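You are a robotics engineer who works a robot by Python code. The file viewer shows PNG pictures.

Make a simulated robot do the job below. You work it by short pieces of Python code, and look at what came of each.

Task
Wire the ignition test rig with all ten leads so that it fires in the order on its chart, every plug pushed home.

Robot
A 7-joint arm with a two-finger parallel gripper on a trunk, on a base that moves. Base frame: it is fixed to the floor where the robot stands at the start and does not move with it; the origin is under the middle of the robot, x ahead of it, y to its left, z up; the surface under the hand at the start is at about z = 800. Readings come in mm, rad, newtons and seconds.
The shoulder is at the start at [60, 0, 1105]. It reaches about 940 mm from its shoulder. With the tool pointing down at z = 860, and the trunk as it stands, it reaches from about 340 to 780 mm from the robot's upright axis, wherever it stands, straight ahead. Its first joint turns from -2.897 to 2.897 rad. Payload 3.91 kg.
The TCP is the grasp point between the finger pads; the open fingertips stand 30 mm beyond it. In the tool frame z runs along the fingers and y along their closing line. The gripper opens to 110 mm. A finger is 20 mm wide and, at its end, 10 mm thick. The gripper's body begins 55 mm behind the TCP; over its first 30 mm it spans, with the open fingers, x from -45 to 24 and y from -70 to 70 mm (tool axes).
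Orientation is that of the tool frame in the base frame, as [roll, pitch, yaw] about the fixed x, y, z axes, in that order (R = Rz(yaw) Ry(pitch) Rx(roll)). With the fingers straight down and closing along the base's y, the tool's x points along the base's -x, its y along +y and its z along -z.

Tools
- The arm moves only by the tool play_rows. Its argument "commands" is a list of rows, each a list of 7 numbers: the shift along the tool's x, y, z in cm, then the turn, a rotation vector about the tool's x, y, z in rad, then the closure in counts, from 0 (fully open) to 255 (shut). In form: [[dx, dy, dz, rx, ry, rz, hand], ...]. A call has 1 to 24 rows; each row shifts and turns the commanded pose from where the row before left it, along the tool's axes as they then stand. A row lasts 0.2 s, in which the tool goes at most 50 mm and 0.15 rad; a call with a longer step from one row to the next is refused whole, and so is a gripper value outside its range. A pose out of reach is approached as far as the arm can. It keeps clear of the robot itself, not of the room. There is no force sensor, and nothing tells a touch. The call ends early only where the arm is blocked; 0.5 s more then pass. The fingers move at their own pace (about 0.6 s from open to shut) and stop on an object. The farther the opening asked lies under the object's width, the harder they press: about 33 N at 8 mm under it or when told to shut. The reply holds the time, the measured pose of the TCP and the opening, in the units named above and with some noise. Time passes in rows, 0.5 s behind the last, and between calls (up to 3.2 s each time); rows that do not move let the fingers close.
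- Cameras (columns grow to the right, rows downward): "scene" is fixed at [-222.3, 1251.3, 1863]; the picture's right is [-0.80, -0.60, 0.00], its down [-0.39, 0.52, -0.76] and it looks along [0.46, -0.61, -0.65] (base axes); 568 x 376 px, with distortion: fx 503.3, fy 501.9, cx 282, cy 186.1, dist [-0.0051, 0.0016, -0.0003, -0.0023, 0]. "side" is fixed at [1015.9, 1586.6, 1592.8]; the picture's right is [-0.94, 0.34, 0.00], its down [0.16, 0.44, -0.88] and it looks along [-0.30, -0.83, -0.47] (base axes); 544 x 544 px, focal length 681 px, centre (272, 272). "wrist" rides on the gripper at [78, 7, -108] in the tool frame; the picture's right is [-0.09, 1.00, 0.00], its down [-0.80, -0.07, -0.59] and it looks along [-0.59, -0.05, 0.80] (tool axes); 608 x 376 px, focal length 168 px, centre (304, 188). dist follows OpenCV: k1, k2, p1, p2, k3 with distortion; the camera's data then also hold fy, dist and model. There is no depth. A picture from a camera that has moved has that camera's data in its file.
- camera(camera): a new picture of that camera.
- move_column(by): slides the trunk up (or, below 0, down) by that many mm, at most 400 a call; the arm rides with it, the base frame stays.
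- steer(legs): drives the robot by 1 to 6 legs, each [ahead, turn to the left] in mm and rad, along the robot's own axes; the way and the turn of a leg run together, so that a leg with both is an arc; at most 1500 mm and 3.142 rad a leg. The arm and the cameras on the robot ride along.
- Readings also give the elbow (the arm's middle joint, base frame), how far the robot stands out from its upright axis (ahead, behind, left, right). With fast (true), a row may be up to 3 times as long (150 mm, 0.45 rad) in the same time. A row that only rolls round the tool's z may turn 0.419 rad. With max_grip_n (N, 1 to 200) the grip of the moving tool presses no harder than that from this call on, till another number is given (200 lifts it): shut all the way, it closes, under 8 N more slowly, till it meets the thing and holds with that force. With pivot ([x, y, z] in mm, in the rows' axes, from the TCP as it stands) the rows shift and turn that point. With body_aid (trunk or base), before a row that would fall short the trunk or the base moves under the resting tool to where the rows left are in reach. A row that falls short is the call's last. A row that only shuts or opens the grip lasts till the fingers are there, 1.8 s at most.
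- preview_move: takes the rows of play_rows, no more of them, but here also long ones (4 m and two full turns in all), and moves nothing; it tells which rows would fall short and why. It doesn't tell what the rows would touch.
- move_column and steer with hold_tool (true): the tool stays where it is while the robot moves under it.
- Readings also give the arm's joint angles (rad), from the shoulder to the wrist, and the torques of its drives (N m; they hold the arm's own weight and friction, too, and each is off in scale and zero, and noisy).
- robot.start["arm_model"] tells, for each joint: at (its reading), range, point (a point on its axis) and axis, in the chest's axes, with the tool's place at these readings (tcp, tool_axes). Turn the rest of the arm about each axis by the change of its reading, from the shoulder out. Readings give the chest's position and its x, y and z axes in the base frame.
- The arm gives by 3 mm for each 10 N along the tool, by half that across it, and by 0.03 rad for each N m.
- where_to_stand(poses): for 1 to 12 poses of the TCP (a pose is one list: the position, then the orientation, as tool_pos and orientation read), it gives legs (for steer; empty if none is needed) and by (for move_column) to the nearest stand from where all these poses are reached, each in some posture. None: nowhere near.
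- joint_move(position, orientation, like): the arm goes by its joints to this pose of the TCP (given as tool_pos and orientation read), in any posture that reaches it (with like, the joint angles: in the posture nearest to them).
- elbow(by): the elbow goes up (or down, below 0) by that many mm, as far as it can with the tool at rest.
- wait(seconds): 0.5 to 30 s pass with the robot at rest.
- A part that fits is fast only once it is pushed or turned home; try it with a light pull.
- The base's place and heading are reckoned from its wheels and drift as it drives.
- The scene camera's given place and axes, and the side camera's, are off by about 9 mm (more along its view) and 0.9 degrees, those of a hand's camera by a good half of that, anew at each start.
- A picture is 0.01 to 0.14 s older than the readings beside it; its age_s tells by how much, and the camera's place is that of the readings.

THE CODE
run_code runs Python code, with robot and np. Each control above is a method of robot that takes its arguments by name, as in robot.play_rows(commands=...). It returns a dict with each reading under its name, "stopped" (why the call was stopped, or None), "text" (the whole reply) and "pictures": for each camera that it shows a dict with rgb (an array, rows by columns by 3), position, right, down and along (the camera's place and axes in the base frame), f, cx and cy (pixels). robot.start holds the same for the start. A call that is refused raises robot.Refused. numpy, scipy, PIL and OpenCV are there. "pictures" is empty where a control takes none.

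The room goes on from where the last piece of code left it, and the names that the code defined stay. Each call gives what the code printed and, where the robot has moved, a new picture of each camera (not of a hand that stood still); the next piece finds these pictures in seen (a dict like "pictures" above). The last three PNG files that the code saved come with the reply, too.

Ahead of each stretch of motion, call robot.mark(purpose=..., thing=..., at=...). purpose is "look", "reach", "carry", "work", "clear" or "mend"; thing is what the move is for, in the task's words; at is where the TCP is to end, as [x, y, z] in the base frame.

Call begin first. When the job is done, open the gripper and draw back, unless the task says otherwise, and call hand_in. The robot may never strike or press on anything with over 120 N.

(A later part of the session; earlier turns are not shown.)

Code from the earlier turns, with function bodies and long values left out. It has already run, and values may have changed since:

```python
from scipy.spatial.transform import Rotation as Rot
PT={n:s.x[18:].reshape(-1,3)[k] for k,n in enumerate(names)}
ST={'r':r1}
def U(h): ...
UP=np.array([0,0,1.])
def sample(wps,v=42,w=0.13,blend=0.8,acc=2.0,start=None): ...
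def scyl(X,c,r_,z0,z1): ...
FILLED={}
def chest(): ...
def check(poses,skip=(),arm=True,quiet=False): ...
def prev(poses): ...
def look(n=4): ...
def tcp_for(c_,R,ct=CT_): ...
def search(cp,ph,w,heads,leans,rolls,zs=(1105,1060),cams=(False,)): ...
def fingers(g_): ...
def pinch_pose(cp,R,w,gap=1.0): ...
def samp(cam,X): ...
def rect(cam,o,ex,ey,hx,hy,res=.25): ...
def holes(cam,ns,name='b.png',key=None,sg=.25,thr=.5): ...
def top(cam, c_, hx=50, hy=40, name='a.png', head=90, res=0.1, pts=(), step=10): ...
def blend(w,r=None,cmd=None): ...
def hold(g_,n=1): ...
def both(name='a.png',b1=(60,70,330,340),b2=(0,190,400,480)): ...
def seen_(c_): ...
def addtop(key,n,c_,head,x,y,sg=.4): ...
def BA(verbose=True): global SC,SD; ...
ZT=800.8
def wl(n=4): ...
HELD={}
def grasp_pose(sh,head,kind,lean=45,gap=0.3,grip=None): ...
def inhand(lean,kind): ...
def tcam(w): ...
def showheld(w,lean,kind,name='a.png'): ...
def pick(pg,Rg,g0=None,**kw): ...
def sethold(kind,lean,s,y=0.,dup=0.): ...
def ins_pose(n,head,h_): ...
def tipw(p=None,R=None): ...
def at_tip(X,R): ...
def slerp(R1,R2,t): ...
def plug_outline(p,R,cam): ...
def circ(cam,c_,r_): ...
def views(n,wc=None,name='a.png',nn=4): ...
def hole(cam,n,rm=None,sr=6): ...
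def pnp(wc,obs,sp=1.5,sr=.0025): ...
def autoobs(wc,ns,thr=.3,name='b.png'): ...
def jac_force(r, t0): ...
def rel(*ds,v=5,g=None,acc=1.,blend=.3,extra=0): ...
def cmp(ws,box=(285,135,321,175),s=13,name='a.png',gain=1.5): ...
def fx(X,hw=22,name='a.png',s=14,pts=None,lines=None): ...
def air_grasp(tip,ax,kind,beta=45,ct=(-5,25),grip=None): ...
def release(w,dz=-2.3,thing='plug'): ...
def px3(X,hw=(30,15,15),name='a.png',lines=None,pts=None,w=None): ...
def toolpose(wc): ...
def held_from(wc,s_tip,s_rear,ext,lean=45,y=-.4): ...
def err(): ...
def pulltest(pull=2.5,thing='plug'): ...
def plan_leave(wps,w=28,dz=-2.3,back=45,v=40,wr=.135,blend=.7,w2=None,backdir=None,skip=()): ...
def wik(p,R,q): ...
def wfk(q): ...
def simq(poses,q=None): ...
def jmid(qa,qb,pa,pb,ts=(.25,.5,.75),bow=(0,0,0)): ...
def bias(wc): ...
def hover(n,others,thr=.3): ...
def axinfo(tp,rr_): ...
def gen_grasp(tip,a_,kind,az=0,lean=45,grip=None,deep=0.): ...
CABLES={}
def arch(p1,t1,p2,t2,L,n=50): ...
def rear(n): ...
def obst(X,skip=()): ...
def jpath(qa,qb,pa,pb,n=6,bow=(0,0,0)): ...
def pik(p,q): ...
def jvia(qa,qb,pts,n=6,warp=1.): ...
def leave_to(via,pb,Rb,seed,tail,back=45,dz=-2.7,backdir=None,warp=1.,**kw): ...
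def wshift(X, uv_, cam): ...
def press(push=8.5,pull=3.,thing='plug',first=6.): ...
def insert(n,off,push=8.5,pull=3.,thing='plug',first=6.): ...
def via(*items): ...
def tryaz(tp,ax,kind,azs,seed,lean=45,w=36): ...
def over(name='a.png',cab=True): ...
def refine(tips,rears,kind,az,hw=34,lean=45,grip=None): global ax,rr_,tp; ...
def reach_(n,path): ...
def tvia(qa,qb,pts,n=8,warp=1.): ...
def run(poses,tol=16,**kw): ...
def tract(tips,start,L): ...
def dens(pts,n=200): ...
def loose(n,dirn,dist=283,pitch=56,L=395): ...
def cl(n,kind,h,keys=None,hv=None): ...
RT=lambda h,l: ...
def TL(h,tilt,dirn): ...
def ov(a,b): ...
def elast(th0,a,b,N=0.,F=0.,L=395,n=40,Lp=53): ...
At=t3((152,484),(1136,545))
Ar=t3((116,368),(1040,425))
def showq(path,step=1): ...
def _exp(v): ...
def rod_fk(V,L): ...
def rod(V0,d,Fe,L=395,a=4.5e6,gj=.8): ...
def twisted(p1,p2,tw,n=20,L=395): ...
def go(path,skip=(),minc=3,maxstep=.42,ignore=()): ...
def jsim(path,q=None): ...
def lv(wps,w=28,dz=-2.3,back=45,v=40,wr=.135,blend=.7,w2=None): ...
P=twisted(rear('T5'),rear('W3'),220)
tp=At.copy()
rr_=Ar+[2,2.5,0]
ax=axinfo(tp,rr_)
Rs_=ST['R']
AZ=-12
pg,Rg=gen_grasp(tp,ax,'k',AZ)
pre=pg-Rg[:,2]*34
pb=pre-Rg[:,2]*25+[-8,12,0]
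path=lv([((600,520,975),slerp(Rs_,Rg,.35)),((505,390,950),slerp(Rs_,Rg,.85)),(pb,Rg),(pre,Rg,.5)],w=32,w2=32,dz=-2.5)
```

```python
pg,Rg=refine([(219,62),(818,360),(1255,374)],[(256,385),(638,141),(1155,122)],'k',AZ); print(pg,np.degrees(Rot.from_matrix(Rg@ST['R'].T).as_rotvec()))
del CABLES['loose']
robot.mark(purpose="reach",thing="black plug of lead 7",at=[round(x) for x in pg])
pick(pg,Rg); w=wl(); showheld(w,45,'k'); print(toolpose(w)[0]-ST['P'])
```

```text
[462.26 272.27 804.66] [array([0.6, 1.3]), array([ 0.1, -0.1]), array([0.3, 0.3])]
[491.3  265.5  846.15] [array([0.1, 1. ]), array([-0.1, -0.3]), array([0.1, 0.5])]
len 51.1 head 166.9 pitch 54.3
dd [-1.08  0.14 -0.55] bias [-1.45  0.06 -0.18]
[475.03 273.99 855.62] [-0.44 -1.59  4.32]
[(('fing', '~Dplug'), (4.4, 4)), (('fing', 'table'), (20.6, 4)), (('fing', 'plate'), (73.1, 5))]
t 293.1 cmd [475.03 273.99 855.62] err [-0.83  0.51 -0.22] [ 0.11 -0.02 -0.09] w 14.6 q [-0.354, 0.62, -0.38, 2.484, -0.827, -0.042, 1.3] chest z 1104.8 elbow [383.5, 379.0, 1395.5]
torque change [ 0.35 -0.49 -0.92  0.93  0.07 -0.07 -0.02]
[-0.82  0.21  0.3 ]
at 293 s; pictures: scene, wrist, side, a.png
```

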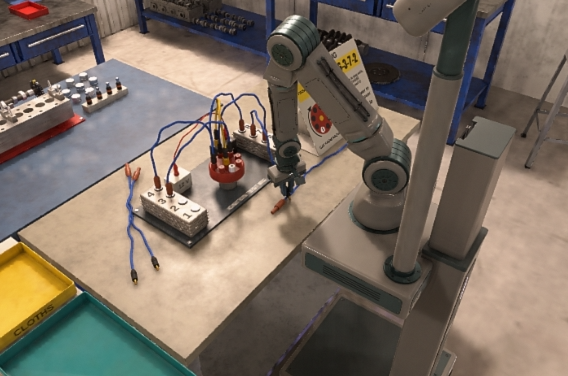

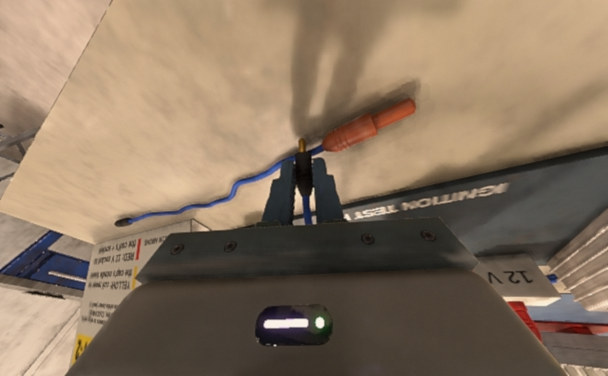

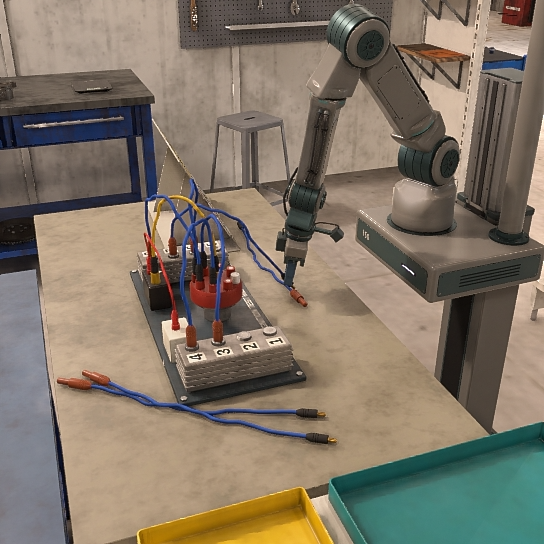

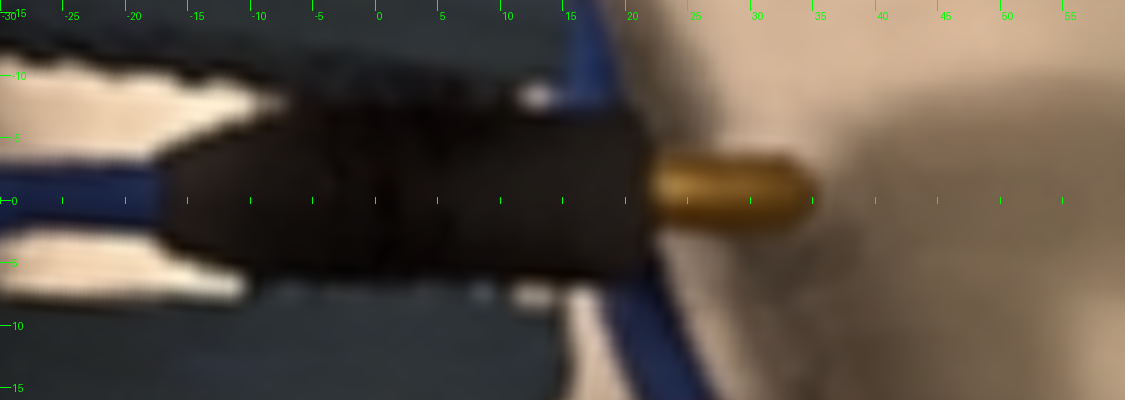

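```python
del CABLES['Dplug']
sethold('k',45,35.3,-.55); X0=ST['P']+ST['R']@HELD['tip']; Rs_=ST['R']
p6,R6=ins_pose('T6',-4,9); T6=PT['T6']
path=sample(via((X0+[8,0,42],Rs_),((545,283,925),slerp(Rs_,R6,.35)),((605,292,950),slerp(Rs_,R6,.85)),(T6+[-14,-1,33],R6,.7),(T6+UP*20,R6,.5),(T6+UP*9,R6,.35)),v=38,w=.135,blend=.7)
robot.mark(purpose="carry",thing="black plug of lead 7 to the 7th tower",at=[round(x) for x in p6])
if go(path,skip=('T6',),minc=5):
    run(path+path[-1:]); off=hover('T6',['T7','T0','T1']); over('c.png')
```

```text
12 rows; nearest [(('fing', 'plugTC'), (16.3, 11)), (('fing', 'plugT5'), (19.0, 11)), (('fing', '~yel'), (20.0, 11)), (('fing', '~3'), (21.1, 10)), (('fing', 'table'), (30.5, 0)), (('fing', 'TC'), (31.2, 11))]
 q end [-0.93  0.79 -1.11  2.38 -0.72 -0.68  1.16  0.03  0.01] 
 min [-1.01  0.28 -1.16  2.38 -1.18 -0.68  1.16  0.    0.  ] 
 max [-0.14  0.79 -0.13  2.48 -0.72  0.19  1.47  0.04  0.02]  max step [0.39 0.17 0.47 0.03 0.26 0.28 0.24]
NOT OK 0.47 0.0
at 293 s; pictures: none, as the robot has not moved
```

```python
res=[]
for f0 in (0,.15,.3):
 for f1,f2 in ((.2,.7),(.35,.85),(.55,.95),(.75,1)):
  for x0,x1,z1 in ((8,545,925),(25,560,915),(30,570,905)):
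   for dy in (0,20):
    path=sample(via((X0+[x0,dy*.3,42],slerp(Rs_,R6,f0)),((x1,283+dy,z1),slerp(Rs_,R6,max(f1,f0))),((607,292+dy*.3,948),slerp(Rs_,R6,f2)),(T6+[-14,-1,33],R6,.7),(T6+UP*20,R6,.5),(T6+UP*9,R6,.35)),v=38,w=.135,blend=.7)
    Q,me=jsim(path); res.append((round(np.abs(np.diff(Q,axis=0)).max(),2),round(np.abs(np.diff(Q,axis=0)).sum(),1),f0,f1,x1,dy,round(me,1),Q[-1].round(2).tolist(),path))
res=sorted([r for r in res if r[6]<.5],key=lambda r:r[0]+r[1]*.02)
for r in res[:5]: print(r[:-1])
path=res[0][-1]
if go(path,skip=('T6',),minc=5):
    run(path+path[-1:]); off=hover('T6',['T7','T0','T1']); over('c.png')
```

```text
(np.float64(0.14), np.float64(3.1), 0.3, 0.55, 570, 0, np.float64(0.0), [-0.82, 0.67, -0.96, 2.38, -0.6, -0.59, 0.96])
(np.float64(0.14), np.float64(3.2), 0.3, 0.55, 570, 20, np.float64(0.0), [-0.83, 0.68, -0.98, 2.38, -0.62, -0.6, 0.98])
(np.float64(0.15), np.float64(3.3), 0.3, 0.55, 560, 0, np.float64(0.0), [-0.83, 0.67, -0.97, 2.38, -0.61, -0.59, 0.97])
(np.float64(0.15), np.float64(3.3), 0.3, 0.55, 560, 20, np.float64(0.0), [-0.84, 0.68, -0.98, 2.38, -0.62, -0.6, 0.99])
(np.float64(0.15), np.float64(3.4), 0.15, 0.55, 545, 20, np.float64(0.1), [-0.86, 0.71, -1.01, 2.38, -0.64, -0.61, 1.03])
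12 rows; nearest [(('fing', 'plugTC'), (16.3, 11)), (('fing', 'plugT5'), (19.0, 11)), (('fing', '~yel'), (20.0, 11)), (('fing', '~3'), (21.1, 10)), (('fing', 'table'), (28.0, 0)), (('fing', 'TC'), (31.2, 11))]
 q end [-0.82  0.67 -0.96  2.38 -0.6  -0.59  0.96  0.02  0.  ] 
 min [-0.91  0.47 -1.04  2.38 -0.83 -0.59  0.94  0.    0.  ] 
 max [-0.4   0.67 -0.42  2.53 -0.6  -0.07  1.29  0.03  0.01]  max step [0.13 0.05 0.14 0.04 0.06 0.12 0.08]
OK 0.14 0.0
t 296.0 cmd [634.04 297.86 970.65] err [-0.94  0.84 -0.55] [-0.07 -0.14  0.06] w 14.6 q [-0.838, 0.695, -0.983, 2.384, -0.607, -0.611, 0.984] chest z 1105.3 elbow [339.5, 476.6, 1383.2]
tip est [-0.97  0.33  8.31]
pnp shift [-0.65 -0.61 -1.07 -0.01  0.03 -0.01] sd [0.87 0.46 0.62] res {'T6': (-0.0, -0.0), 'T0': (-0.0, -0.0)}
tip off [-1.65 -0.32  7.18] axis tilt [ 0.13 -0.07]
at 296 s; pictures: scene, wrist, side, a.png, b.png, c.png
```

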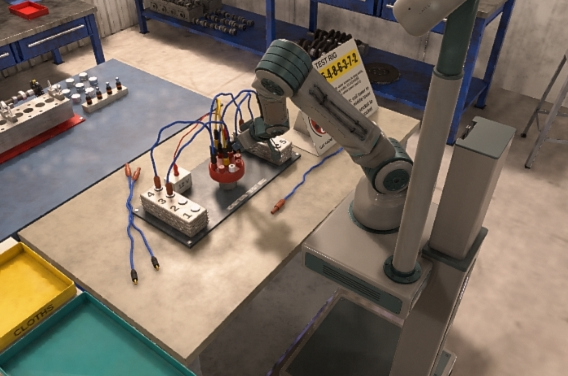

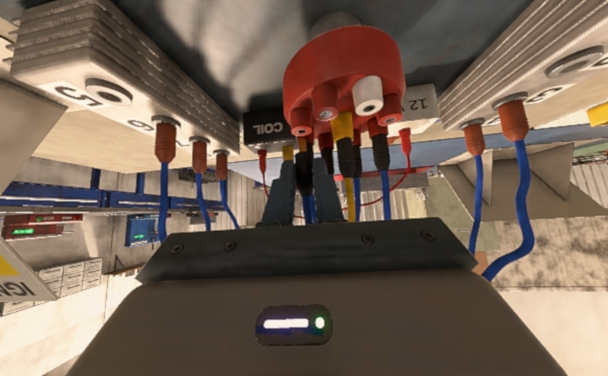

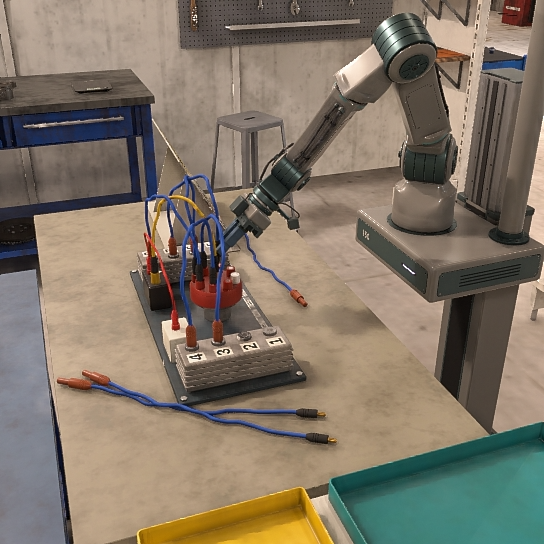

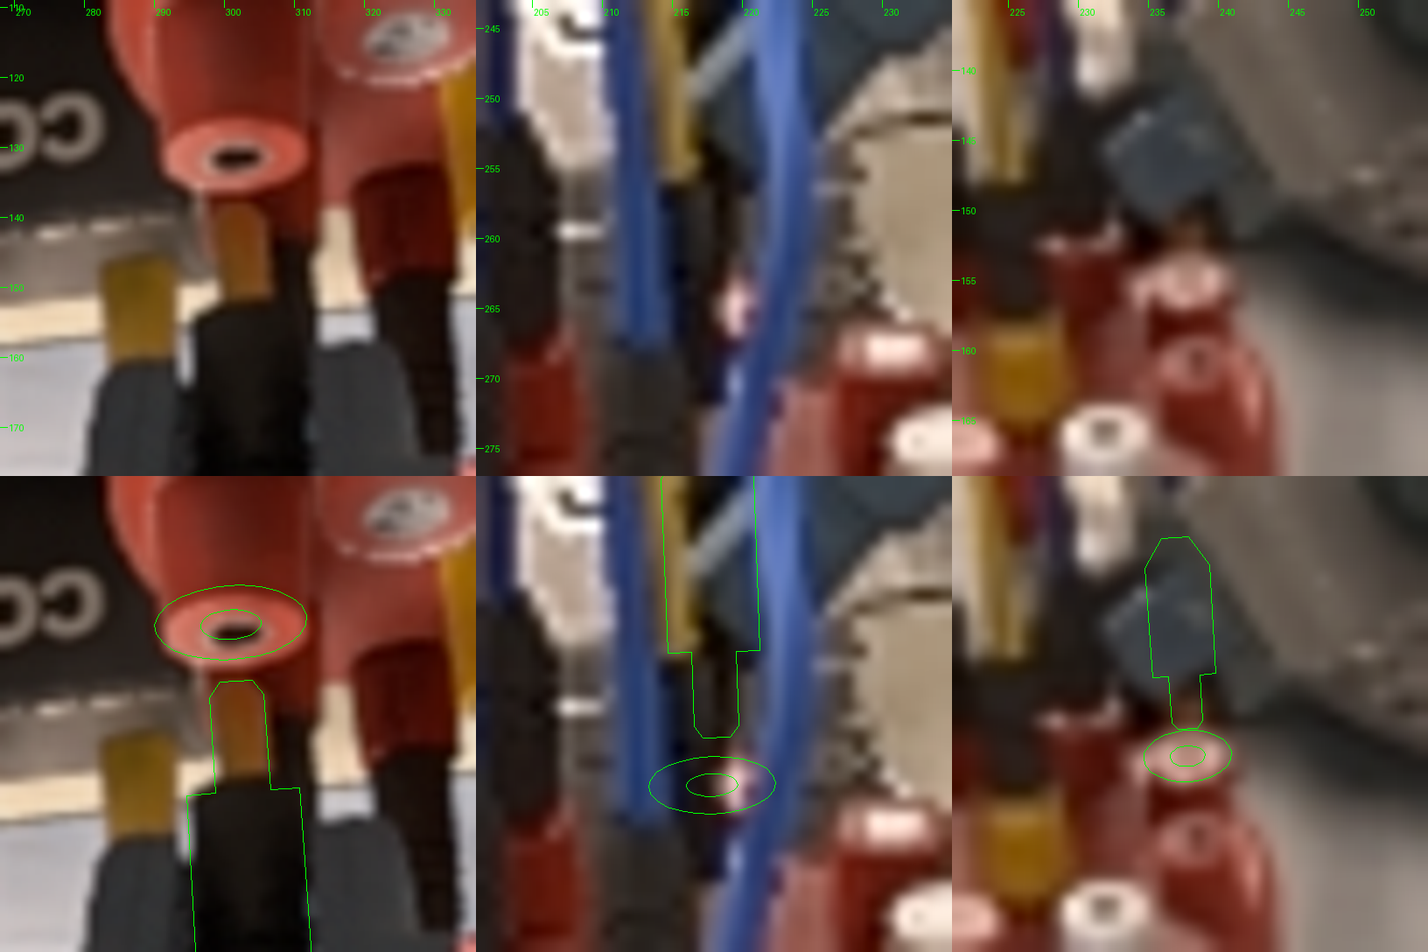

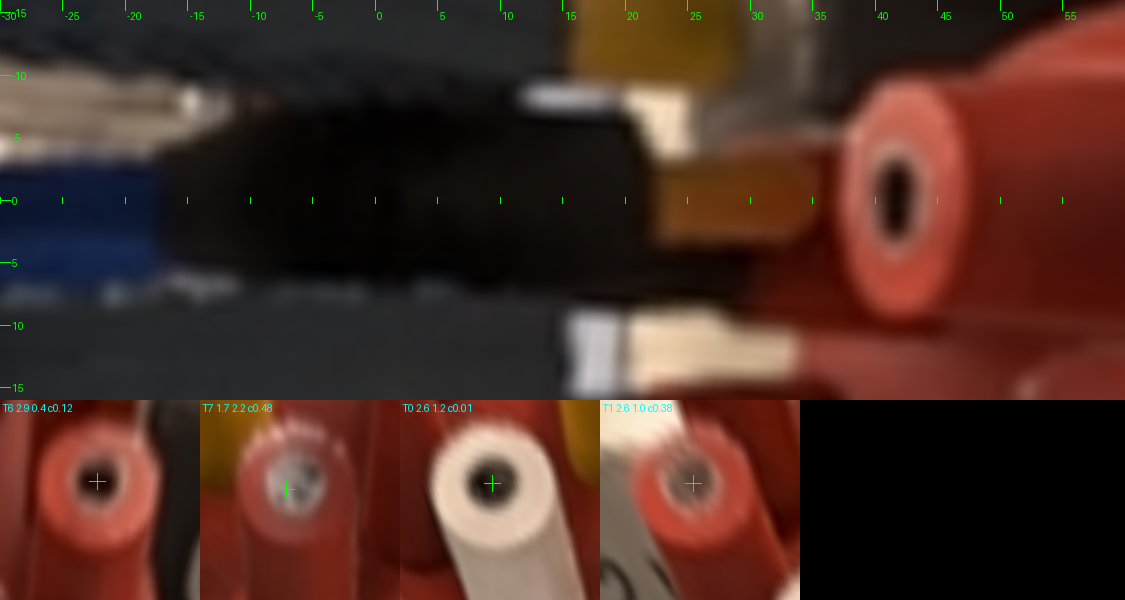

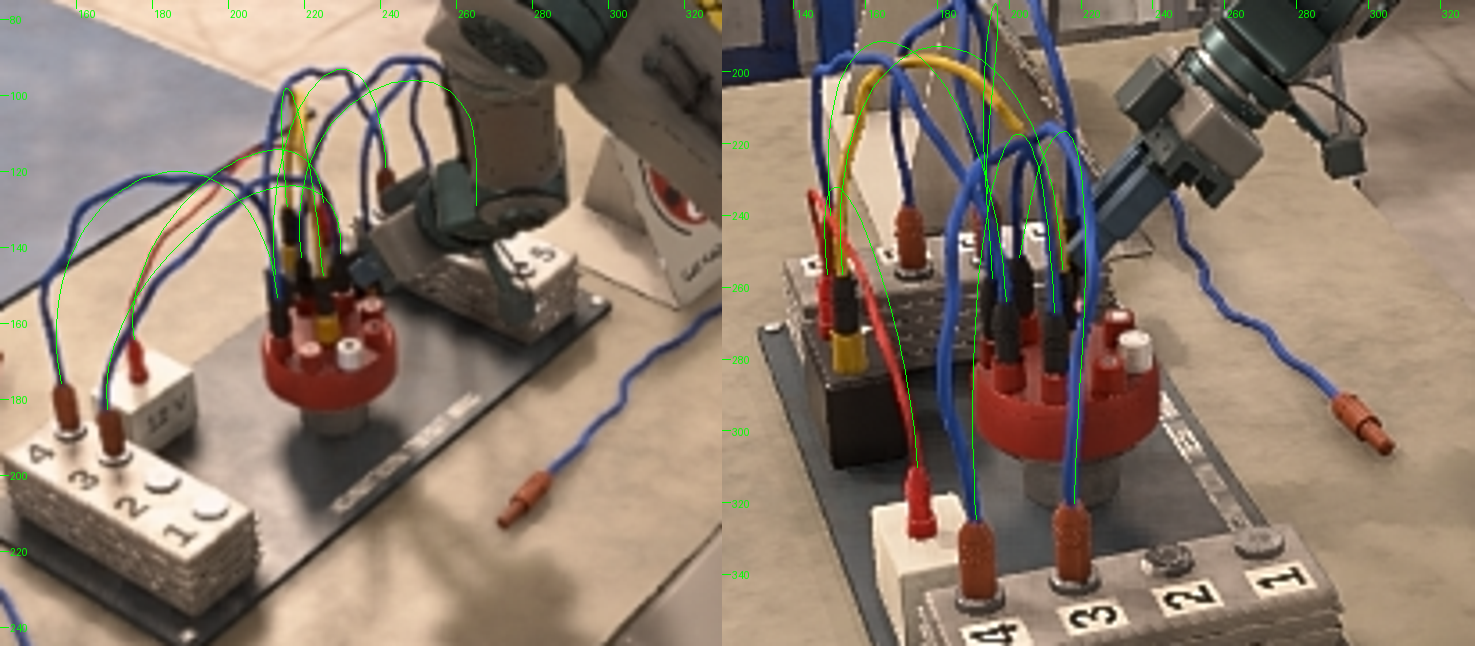

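```python
insert('T6',[-1.1,0.05,7.1],push=9,pull=1.6,thing="black plug in the 7th tower")
```

```text
t 297.1 cmd [635.14 297.81 957.55] err [-1.94 -0.01  1.05] [-0.03 -0.26 -0.06] w 14.6 q [-0.822, 0.733, -0.965, 2.382, -0.579, -0.644, 0.979] chest z 1105.3 elbow [348.9, 482.3, 1373.2]
entered: err change [-1.   -0.85  1.6 ] force [ 2.24  0.84 -0.83]
t 298.6 cmd [637.39 297.66 939.55] err [-4.59 -0.06  7.35] [ 0.17 -0.79  0.07] w 14.6 q [-0.806, 0.778, -0.944, 2.381, -0.538, -0.686, 0.969] chest z 1106.9 elbow [359.5, 488.2, 1361.8]
pressed: give 8.2 force [-1.85  1.06 18.41]
t 299.9 cmd [635.14 297.81 949.35] err [-2.24 -0.11 -1.15] [-0.05  0.2   0.18] w 14.6 q [-0.815, 0.763, -0.955, 2.379, -0.574, -0.66, 0.986] chest z 1104.2 elbow [354.7, 487.7, 1361.4]
pull: hand rose 1.3 give -0.3 force [  4.61   0.53 -10.74]
at 300 s; pictures: scene, wrist, side, a.png
```

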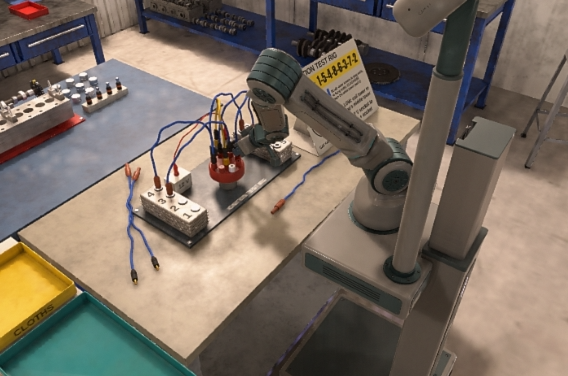

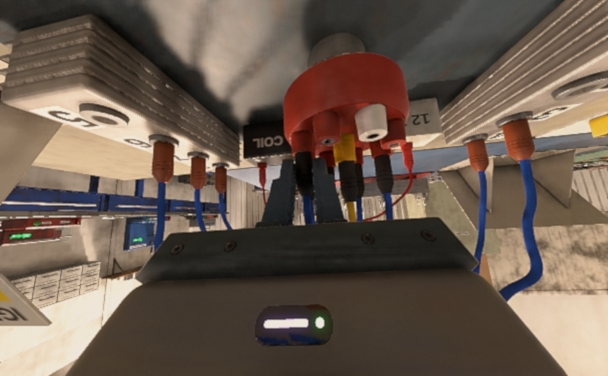

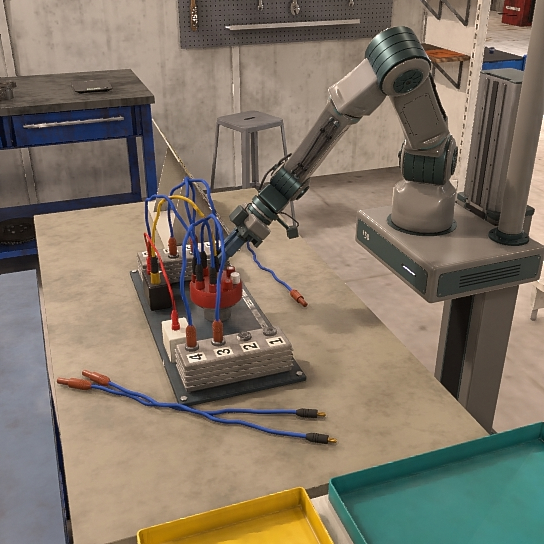

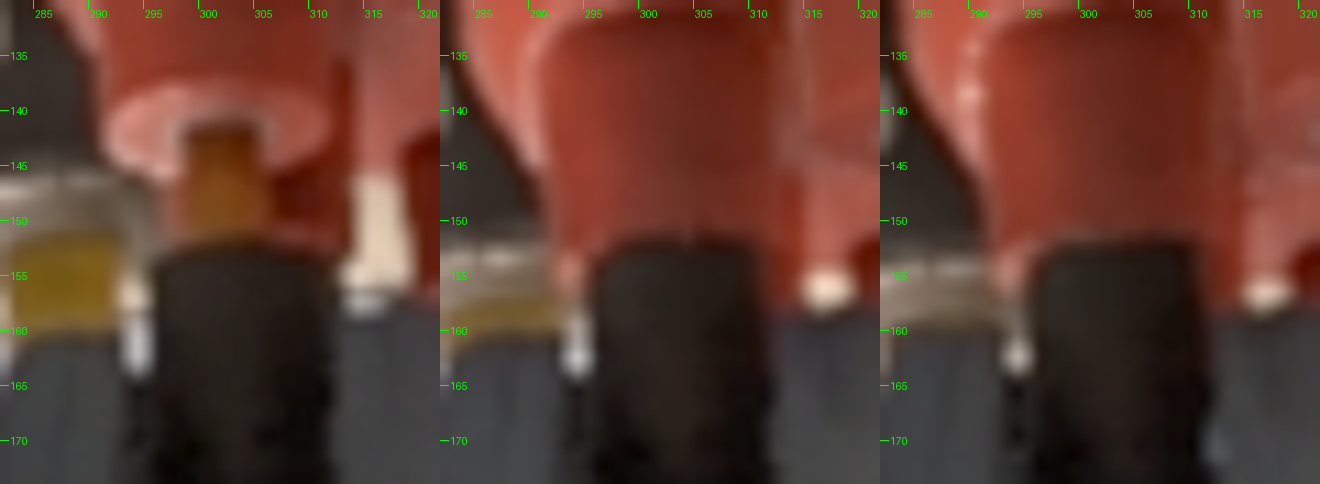

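```python
FILLED['T6']=(7.2,38); CABLES['7']=twisted(rear('W7'),rear('T6'),60)
t3=fx(np.array([472,320,810.]),hw=18,s=18,pts=[PT['Dot'],PT['Dor']])
aD=axinfo(PT['Dot'],PT['Dor']); hd=91.; sh=PT['Dor']+aD*44.5
pg,Rg=grasp_pose(sh,hd,'o',45,1.); pre=pg-Rg[:,2]*12+UP*24; print(pg)
res=[]
for h1,l1 in ((-5,30),(-15,20),(-30,30),(0,10),(-45,30)):
  for h2,l2 in ((-20,-15),(-45,-10),(-70,0),(-60,-25),(-80,15)):
    for x1,x2 in ((560,505),(540,490)):
      path=lv([((x1,296,990),RT(h1,l1)),((x2,290,945),RT(h2,l2)),(pre+[3,-6,32],RT(-84,-39)),(pre,Rg,.5)],w=24,w2=36,dz=-1.8,wr=.14)
      Q,me=jsim(path); res.append((round(np.abs(np.diff(Q,axis=0)).max(),2),round(np.abs(np.diff(Q,axis=0)).sum(),1),h1,l1,h2,l2,x1,len(path),round(me,1),Q[-1].round(2).tolist(),path))
res=sorted([r for r in res if r[8]<.5],key=lambda r:r[0]+r[1]*.02)
for r in res[:6]: print(r[:-1])
```

```text
len 71.9 head 91.0 pitch -0.1
[472.99 290.72 830.08]
(np.float64(0.16), np.float64(8.6), -45, 30, -70, 0, 560, 22, np.float64(0.0), [0.58, 0.77, 0.1, 2.26, 0.94, 0.78, 0.18])
(np.float64(0.18), np.float64(8.6), -30, 30, -70, 0, 560, 21, np.float64(0.0), [0.72, 0.79, 0.25, 2.26, 0.83, 0.7, 0.28])
(np.float64(0.18), np.float64(8.7), -30, 30, -70, 0, 540, 21, np.float64(0.1), [0.66, 0.78, 0.19, 2.26, 0.87, 0.74, 0.24])
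(np.float64(0.18), np.float64(8.8), -45, 30, -70, 0, 540, 22, np.float64(0.0), [0.54, 0.77, 0.06, 2.26, 0.97, 0.81, 0.16])
(np.float64(0.23), np.float64(9.0), -45, 30, -20, -15, 560, 27, np.float64(0.1), [0.55, 0.77, 0.06, 2.26, 0.96, 0.8, 0.16])
(np.float64(0.24), np.float64(8.8), -45, 30, -80, 15, 560, 23, np.float64(0.1), [0.62, 0.77, 0.14, 2.26, 0.91, 0.76, 0.21])
at 300 s; pictures: a.png
```

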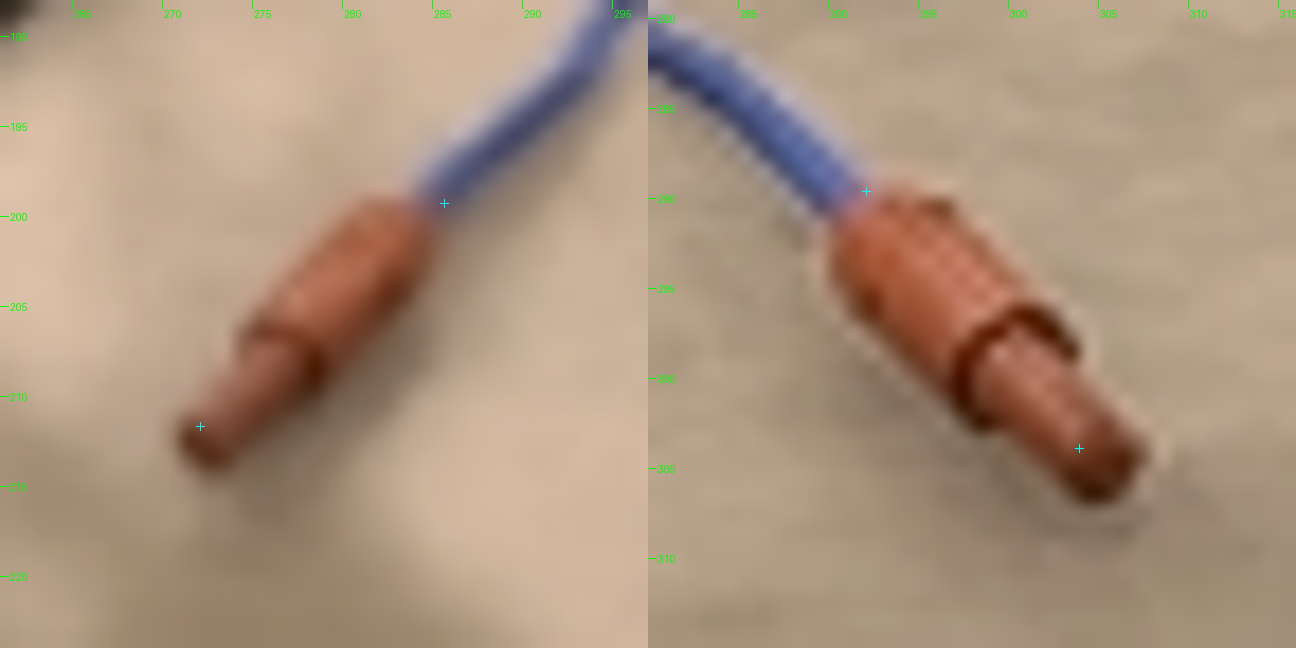

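```python
Dt=t3((205,446),(1106,472)); Dr=t3((415,207),(853,202)); aD=axinfo(Dt,Dr); hd=np.degrees(np.arctan2(aD[1],aD[0])); sh=(Dt+Dr)/2+aD*8.6
pg,Rg=grasp_pose(sh,hd,'o',45,1.); pre=pg-Rg[:,2]*12+UP*24
path=lv([((560,296,990),RT(-30,30)),((503,292,945),RT(-70,0)),(pre+[3,-6,32],RT(hd-180+4,-39)),(pre,Rg,.5)],w=24,w2=36,dz=-1.8,wr=.14)
if go(path):
    release(24,dz=-1.8,thing="black plug in the 7th tower")
    robot.mark(purpose="reach",thing="orange plug of the lead for cylinder 5",at=[round(x) for x in pg])
    run(path); wc=wl(); top(wc,np.r_[sh[:2],ZT+9],56,22,'a.png',hd,.1,step=5); print(bias(wc)); over('b.png')
```

```text
[469.37 357.49 808.24] 0.2
[476.39 287.52 811.15] 0.2
len 70.4 head 95.7 pitch 2.4
21 rows; nearest [(('fing', 'plugT6'), (4.3, 0)), (('fing', '~7'), (9.2, 0)), (('fing', 'plugTC'), (12.2, 0)), (('fing', 'T7'), (13.4, 0)), (('fing', 'T6'), (13.8, 0)), (('fing', 'TC'), (18.9, 0))]
 q end [0.67 0.79 0.23 2.23 0.76 0.74 0.3  0.04 0.01] 
 min [-0.96  0.31 -1.04  2.23 -0.61 -0.65  0.3   0.    0.  ] 
 max [0.67 0.79 0.23 2.46 0.76 0.75 1.26 0.05 0.02]  max step [0.16 0.08 0.17 0.04 0.15 0.17 0.16]
OK 0.17 0.1
t 300.6 cmd [635.14 297.81 947.55] err [-2.14 -0.21  0.95] [-0.09  0.26  0.02] w 24.7 q [-0.813, 0.763, -0.953, 2.377, -0.572, -0.658, 0.986] chest z 1104.5 elbow [354.7, 487.7, 1361.4]
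t 305.3 cmd [476.58 285.65 862.57] err [ 0.02 -0.65 -0.07] [-0.12 -0.16 -0.02] w 35.4 q [0.653, 0.792, 0.216, 2.227, 0.782, 0.749, 0.286] chest z 1103.6 elbow [390.7, 133.8, 1343.5]
[-0.13 -0.13  0.  ]
at 305 s; pictures: scene, wrist, side, a.png, b.png
```

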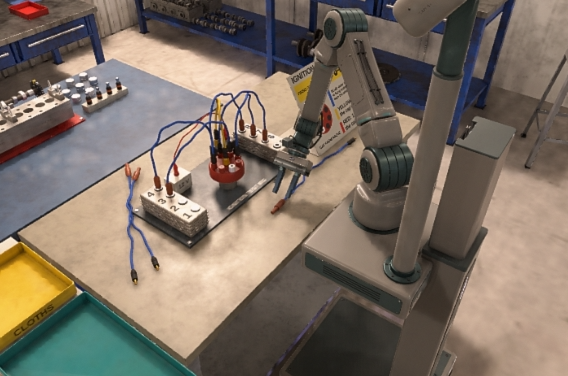

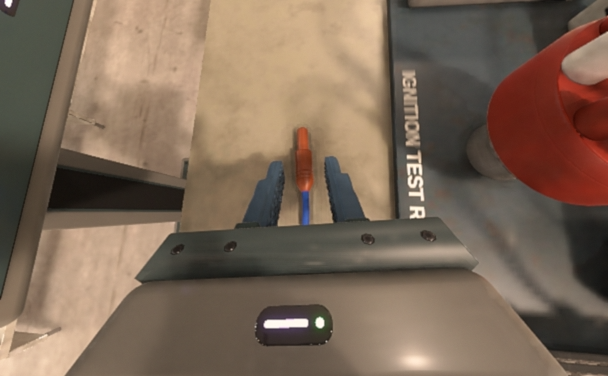

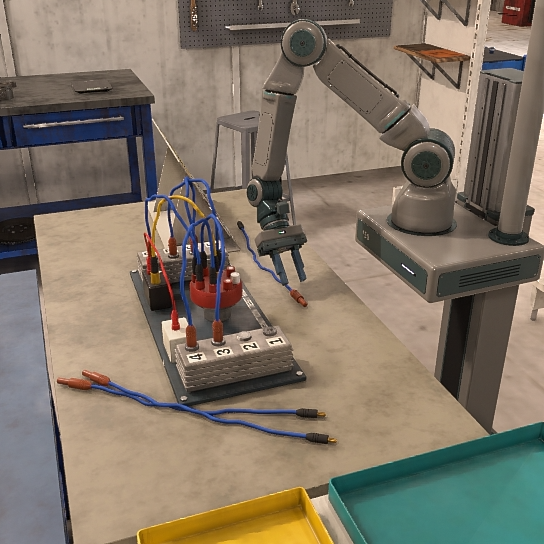

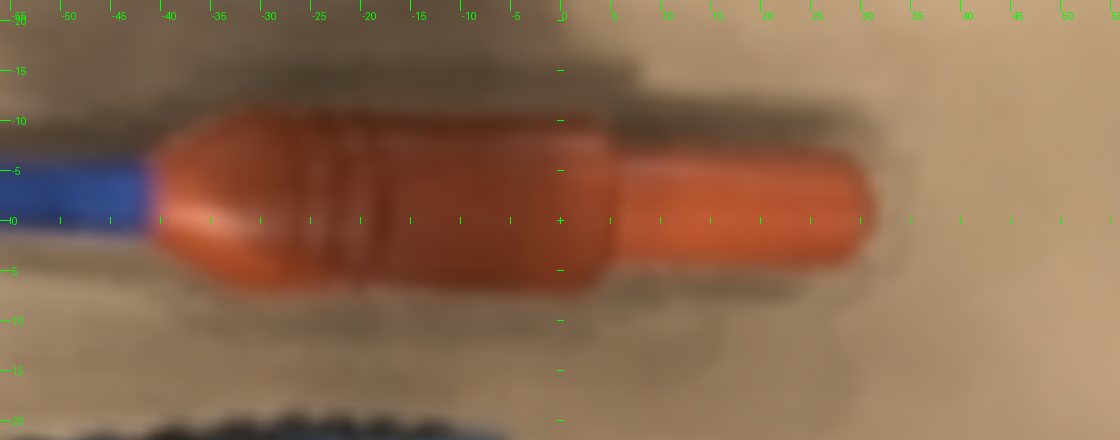

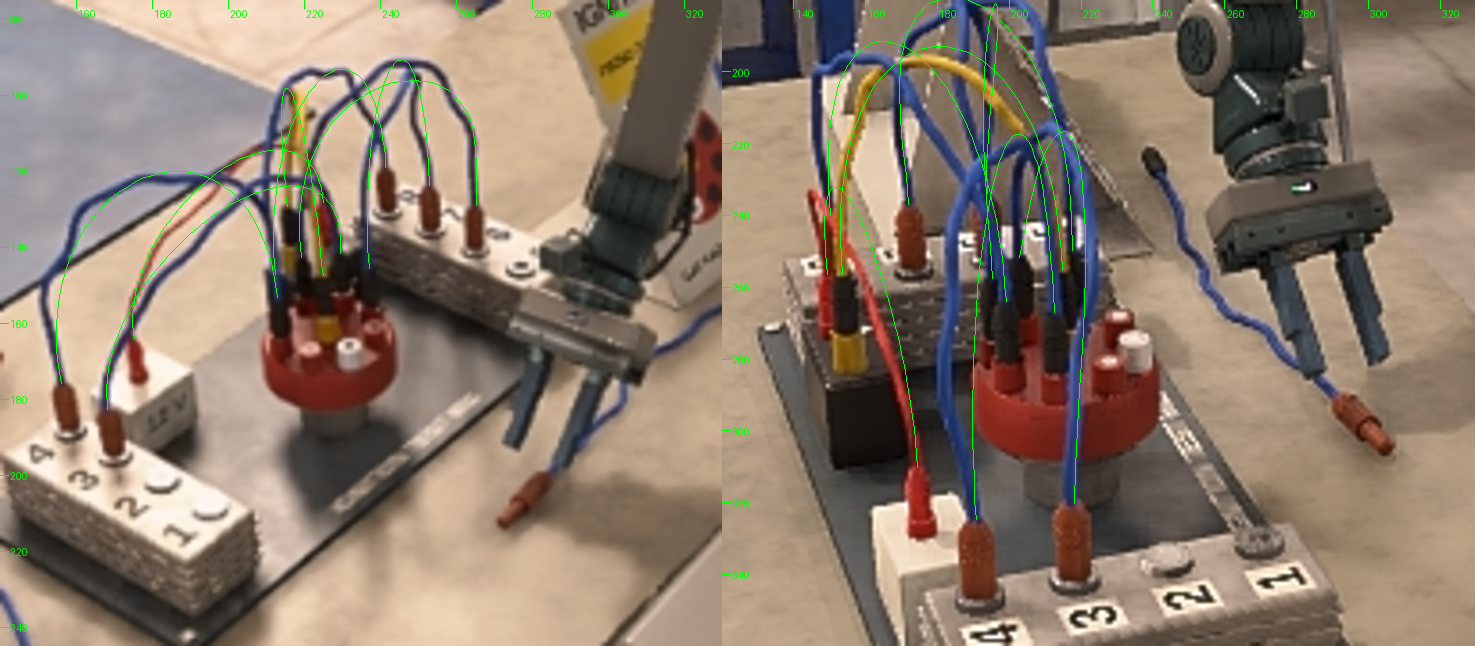

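```python
sh2=sh[:2]+U(hd)[:2]*3.3+U(hd-90)[:2]*(-1.3)
pg,Rg=grasp_pose(sh2,hd-.8,'o',45,0.); pg=pg-bias(wc); print(pg)
robot.mark(purpose="reach",thing="orange plug of the lead for cylinder 5",at=[round(x) for x in pg])
pick(pg,Rg); w=wl(); showheld(w,45,'o'); print(toolpose(w)[0]-ST['P'])
```

```text
[473.72 297.33 829.08]
[(('fing', 'table'), (0.0, 4)), (('body', 'table'), (35.4, 6)), (('body', 'plate'), (51.2, 4))]
t 307.0 cmd [473.72 297.33 829.08] err [-1.22 -0.93 -0.38] [-0.09  0.14  0.15] w 17.1 q [0.658, 0.888, 0.241, 2.224, 0.833, 0.663, 0.227] chest z 1103.6 elbow [407.7, 118.1, 1315.3]
torque change [ 0.7   0.43  0.48  0.31  0.11 -0.45  0.01]
[-0.95 -1.01 -0.43]
at 307 s; pictures: scene, wrist, side, a.png
```

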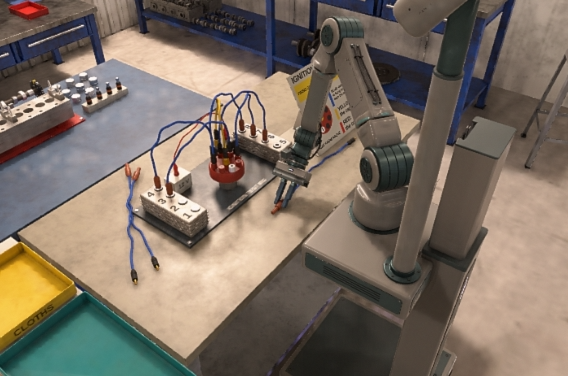

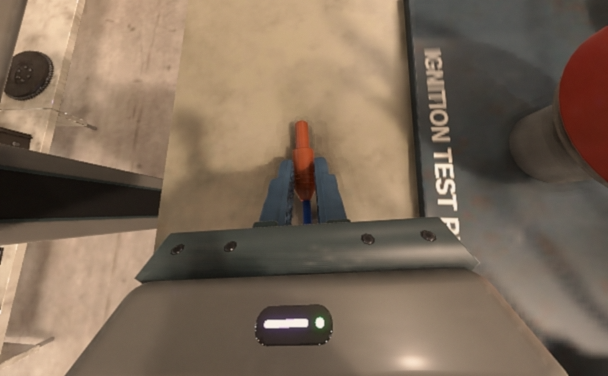

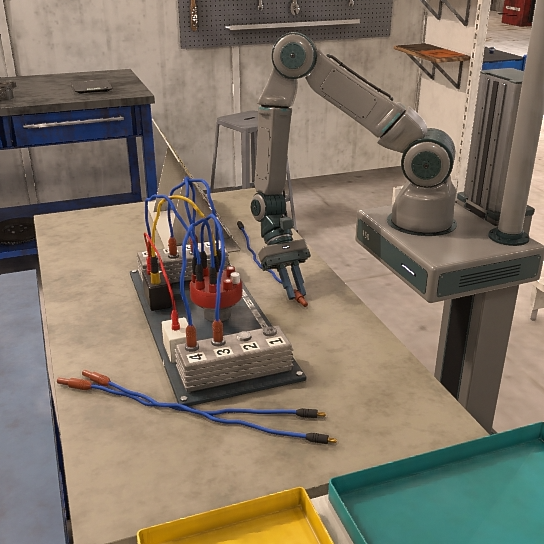

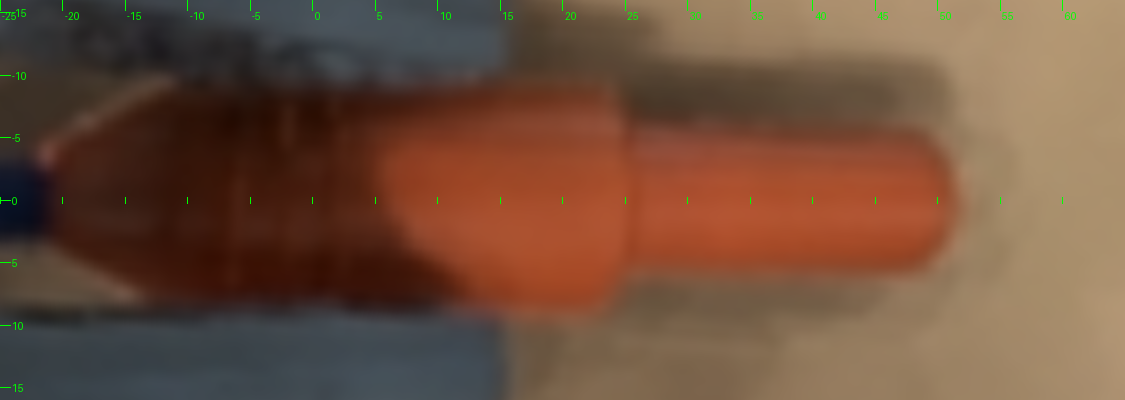

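```python
sethold('o',45,50.5,-.3); X0=ST['P']+ST['R']@HELD['tip']; Rs_=ST['R']; W5=PT['W5']
res=[]
for hf in (-35,-20,-5):
 p5,R5=ins_pose('W5',hf,9)
 for f1 in (-80,-65,-50):
  for f2 in (-60,-40,-25):
   for xo in (0,15):
    path=sample(via((X0+[5,-18,36],RT(-83,-34)),((505+xo,255,893),RT(f1,2)),((560+xo,175,925),RT(f2,34)),(W5+[-16,8,38],R5,.8),(W5+UP*20,R5,.5),(W5+UP*9,R5,.35)),v=40,w=.14,blend=.7)
    Q,me=jsim(path); res.append((round(np.abs(np.diff(Q,axis=0)).max(),2),round(np.abs(np.diff(Q,axis=0)).sum(),1),hf,f1,f2,xo,len(path),round(me,1),Q[-1].round(2).tolist(),path))
res=sorted([r for r in res if r[7]<.5],key=lambda r:r[0]+r[1]*.02+r[6]*.01)
for r in res[:6]: print(r[:-1])
path=res[0][-1]; ok=go(path,skip=('W5',),minc=5)
```

```text
(np.float64(0.14), np.float64(7.0), -35, -65, -25, 15, 20, np.float64(0.1), [-0.47, 0.66, -0.81, 2.37, -0.13, -0.43, 0.73])
(np.float64(0.13), np.float64(7.1), -5, -65, -25, 15, 21, np.float64(0.0), [0.06, 0.54, -0.47, 2.38, -0.71, -0.67, 0.52])
(np.float64(0.14), np.float64(6.6), -5, -50, -25, 15, 21, np.float64(0.0), [0.13, 0.52, -0.4, 2.38, -0.69, -0.64, 0.47])
(np.float64(0.14), np.float64(7.1), -35, -65, -25, 0, 20, np.float64(0.1), [-0.48, 0.67, -0.82, 2.37, -0.15, -0.43, 0.75])
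(np.float64(0.17), np.float64(6.1), -20, -50, -25, 0, 19, np.float64(0.0), [-0.19, 0.57, -0.62, 2.4, -0.37, -0.58, 0.57])
(np.float64(0.14), np.float64(6.8), -5, -50, -25, 0, 21, np.float64(0.0), [0.09, 0.53, -0.44, 2.38, -0.7, -0.66, 0.5])
20 rows; nearest [(('fing', 'table'), (7.5, 0)), (('fing', 'plugW6'), (30.6, 19)), (('fing', '~6'), (31.2, 19)), (('body', 'table'), (45.6, 0)), (('fing', 'blockR'), (49.8, 19)), (('body', '~6'), (50.7, 19))]
 q end [-0.47  0.66 -0.81  2.37 -0.13 -0.43  0.73  0.03  0.01] 
 min [-0.53  0.32 -0.86  2.23 -0.37 -0.43  0.25  0.    0.  ] 
 max [0.64 0.85 0.23 2.42 0.83 0.66 0.82 0.06 0.01]  max step [0.12 0.11 0.14 0.03 0.13 0.12 0.1 ]
OK 0.14 0.1
at 307 s; pictures: none, as the robot has not moved
```

```python
path=res[4][-1]; p5,R5=ins_pose('W5',-20,9)
robot.mark(purpose="carry",thing="orange plug of lead 5 to well 5",at=[round(x) for x in p5])
if go(path,skip=('W5',),minc=5):
    run(path+path[-1:]); off=hover('W5',[],thr=.55); over('c.png')
```

```text
19 rows; nearest [(('fing', 'table'), (7.6, 0)), (('fing', 'plugW6'), (34.0, 18)), (('fing', '~6'), (35.0, 18)), (('body', 'table'), (45.7, 0)), (('fing', 'blockR'), (49.8, 18)), (('body', 'plate'), (58.1, 0))]
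 q end [-0.19  0.57 -0.62  2.4  -0.37 -0.58  0.57  0.02  0.  ] 
 min [-0.29  0.29 -0.65  2.23 -0.38 -0.58  0.25  0.    0.  ] 
 max [0.64 0.85 0.23 2.46 0.82 0.66 0.64 0.04 0.01]  max step [0.11 0.11 0.14 0.04 0.12 0.17 0.08]
OK 0.17 0.0
t 311.2 cmd [600.62 142.43 950.1 ] err [-0.92 -0.03 -1.5 ] [-0.03  0.22  0.27] w 17.1 q [-0.157, 0.56, -0.576, 2.403, -0.34, -0.572, 0.518] chest z 1103.6 elbow [375.1, 322.7, 1407.2]
tip est [-1.1   0.17  7.93]
pnp shift [-0.55  0.09 -0.89  0.01  0.03 -0.  ] sd [1.25 0.7  0.93] res {'W5': (-0.0, -0.1)}
tip off [-1.69  0.26  6.98] axis tilt [-0.22 -0.04]
at 311 s; pictures: scene, wrist, side, a.png, b.png, c.png
```

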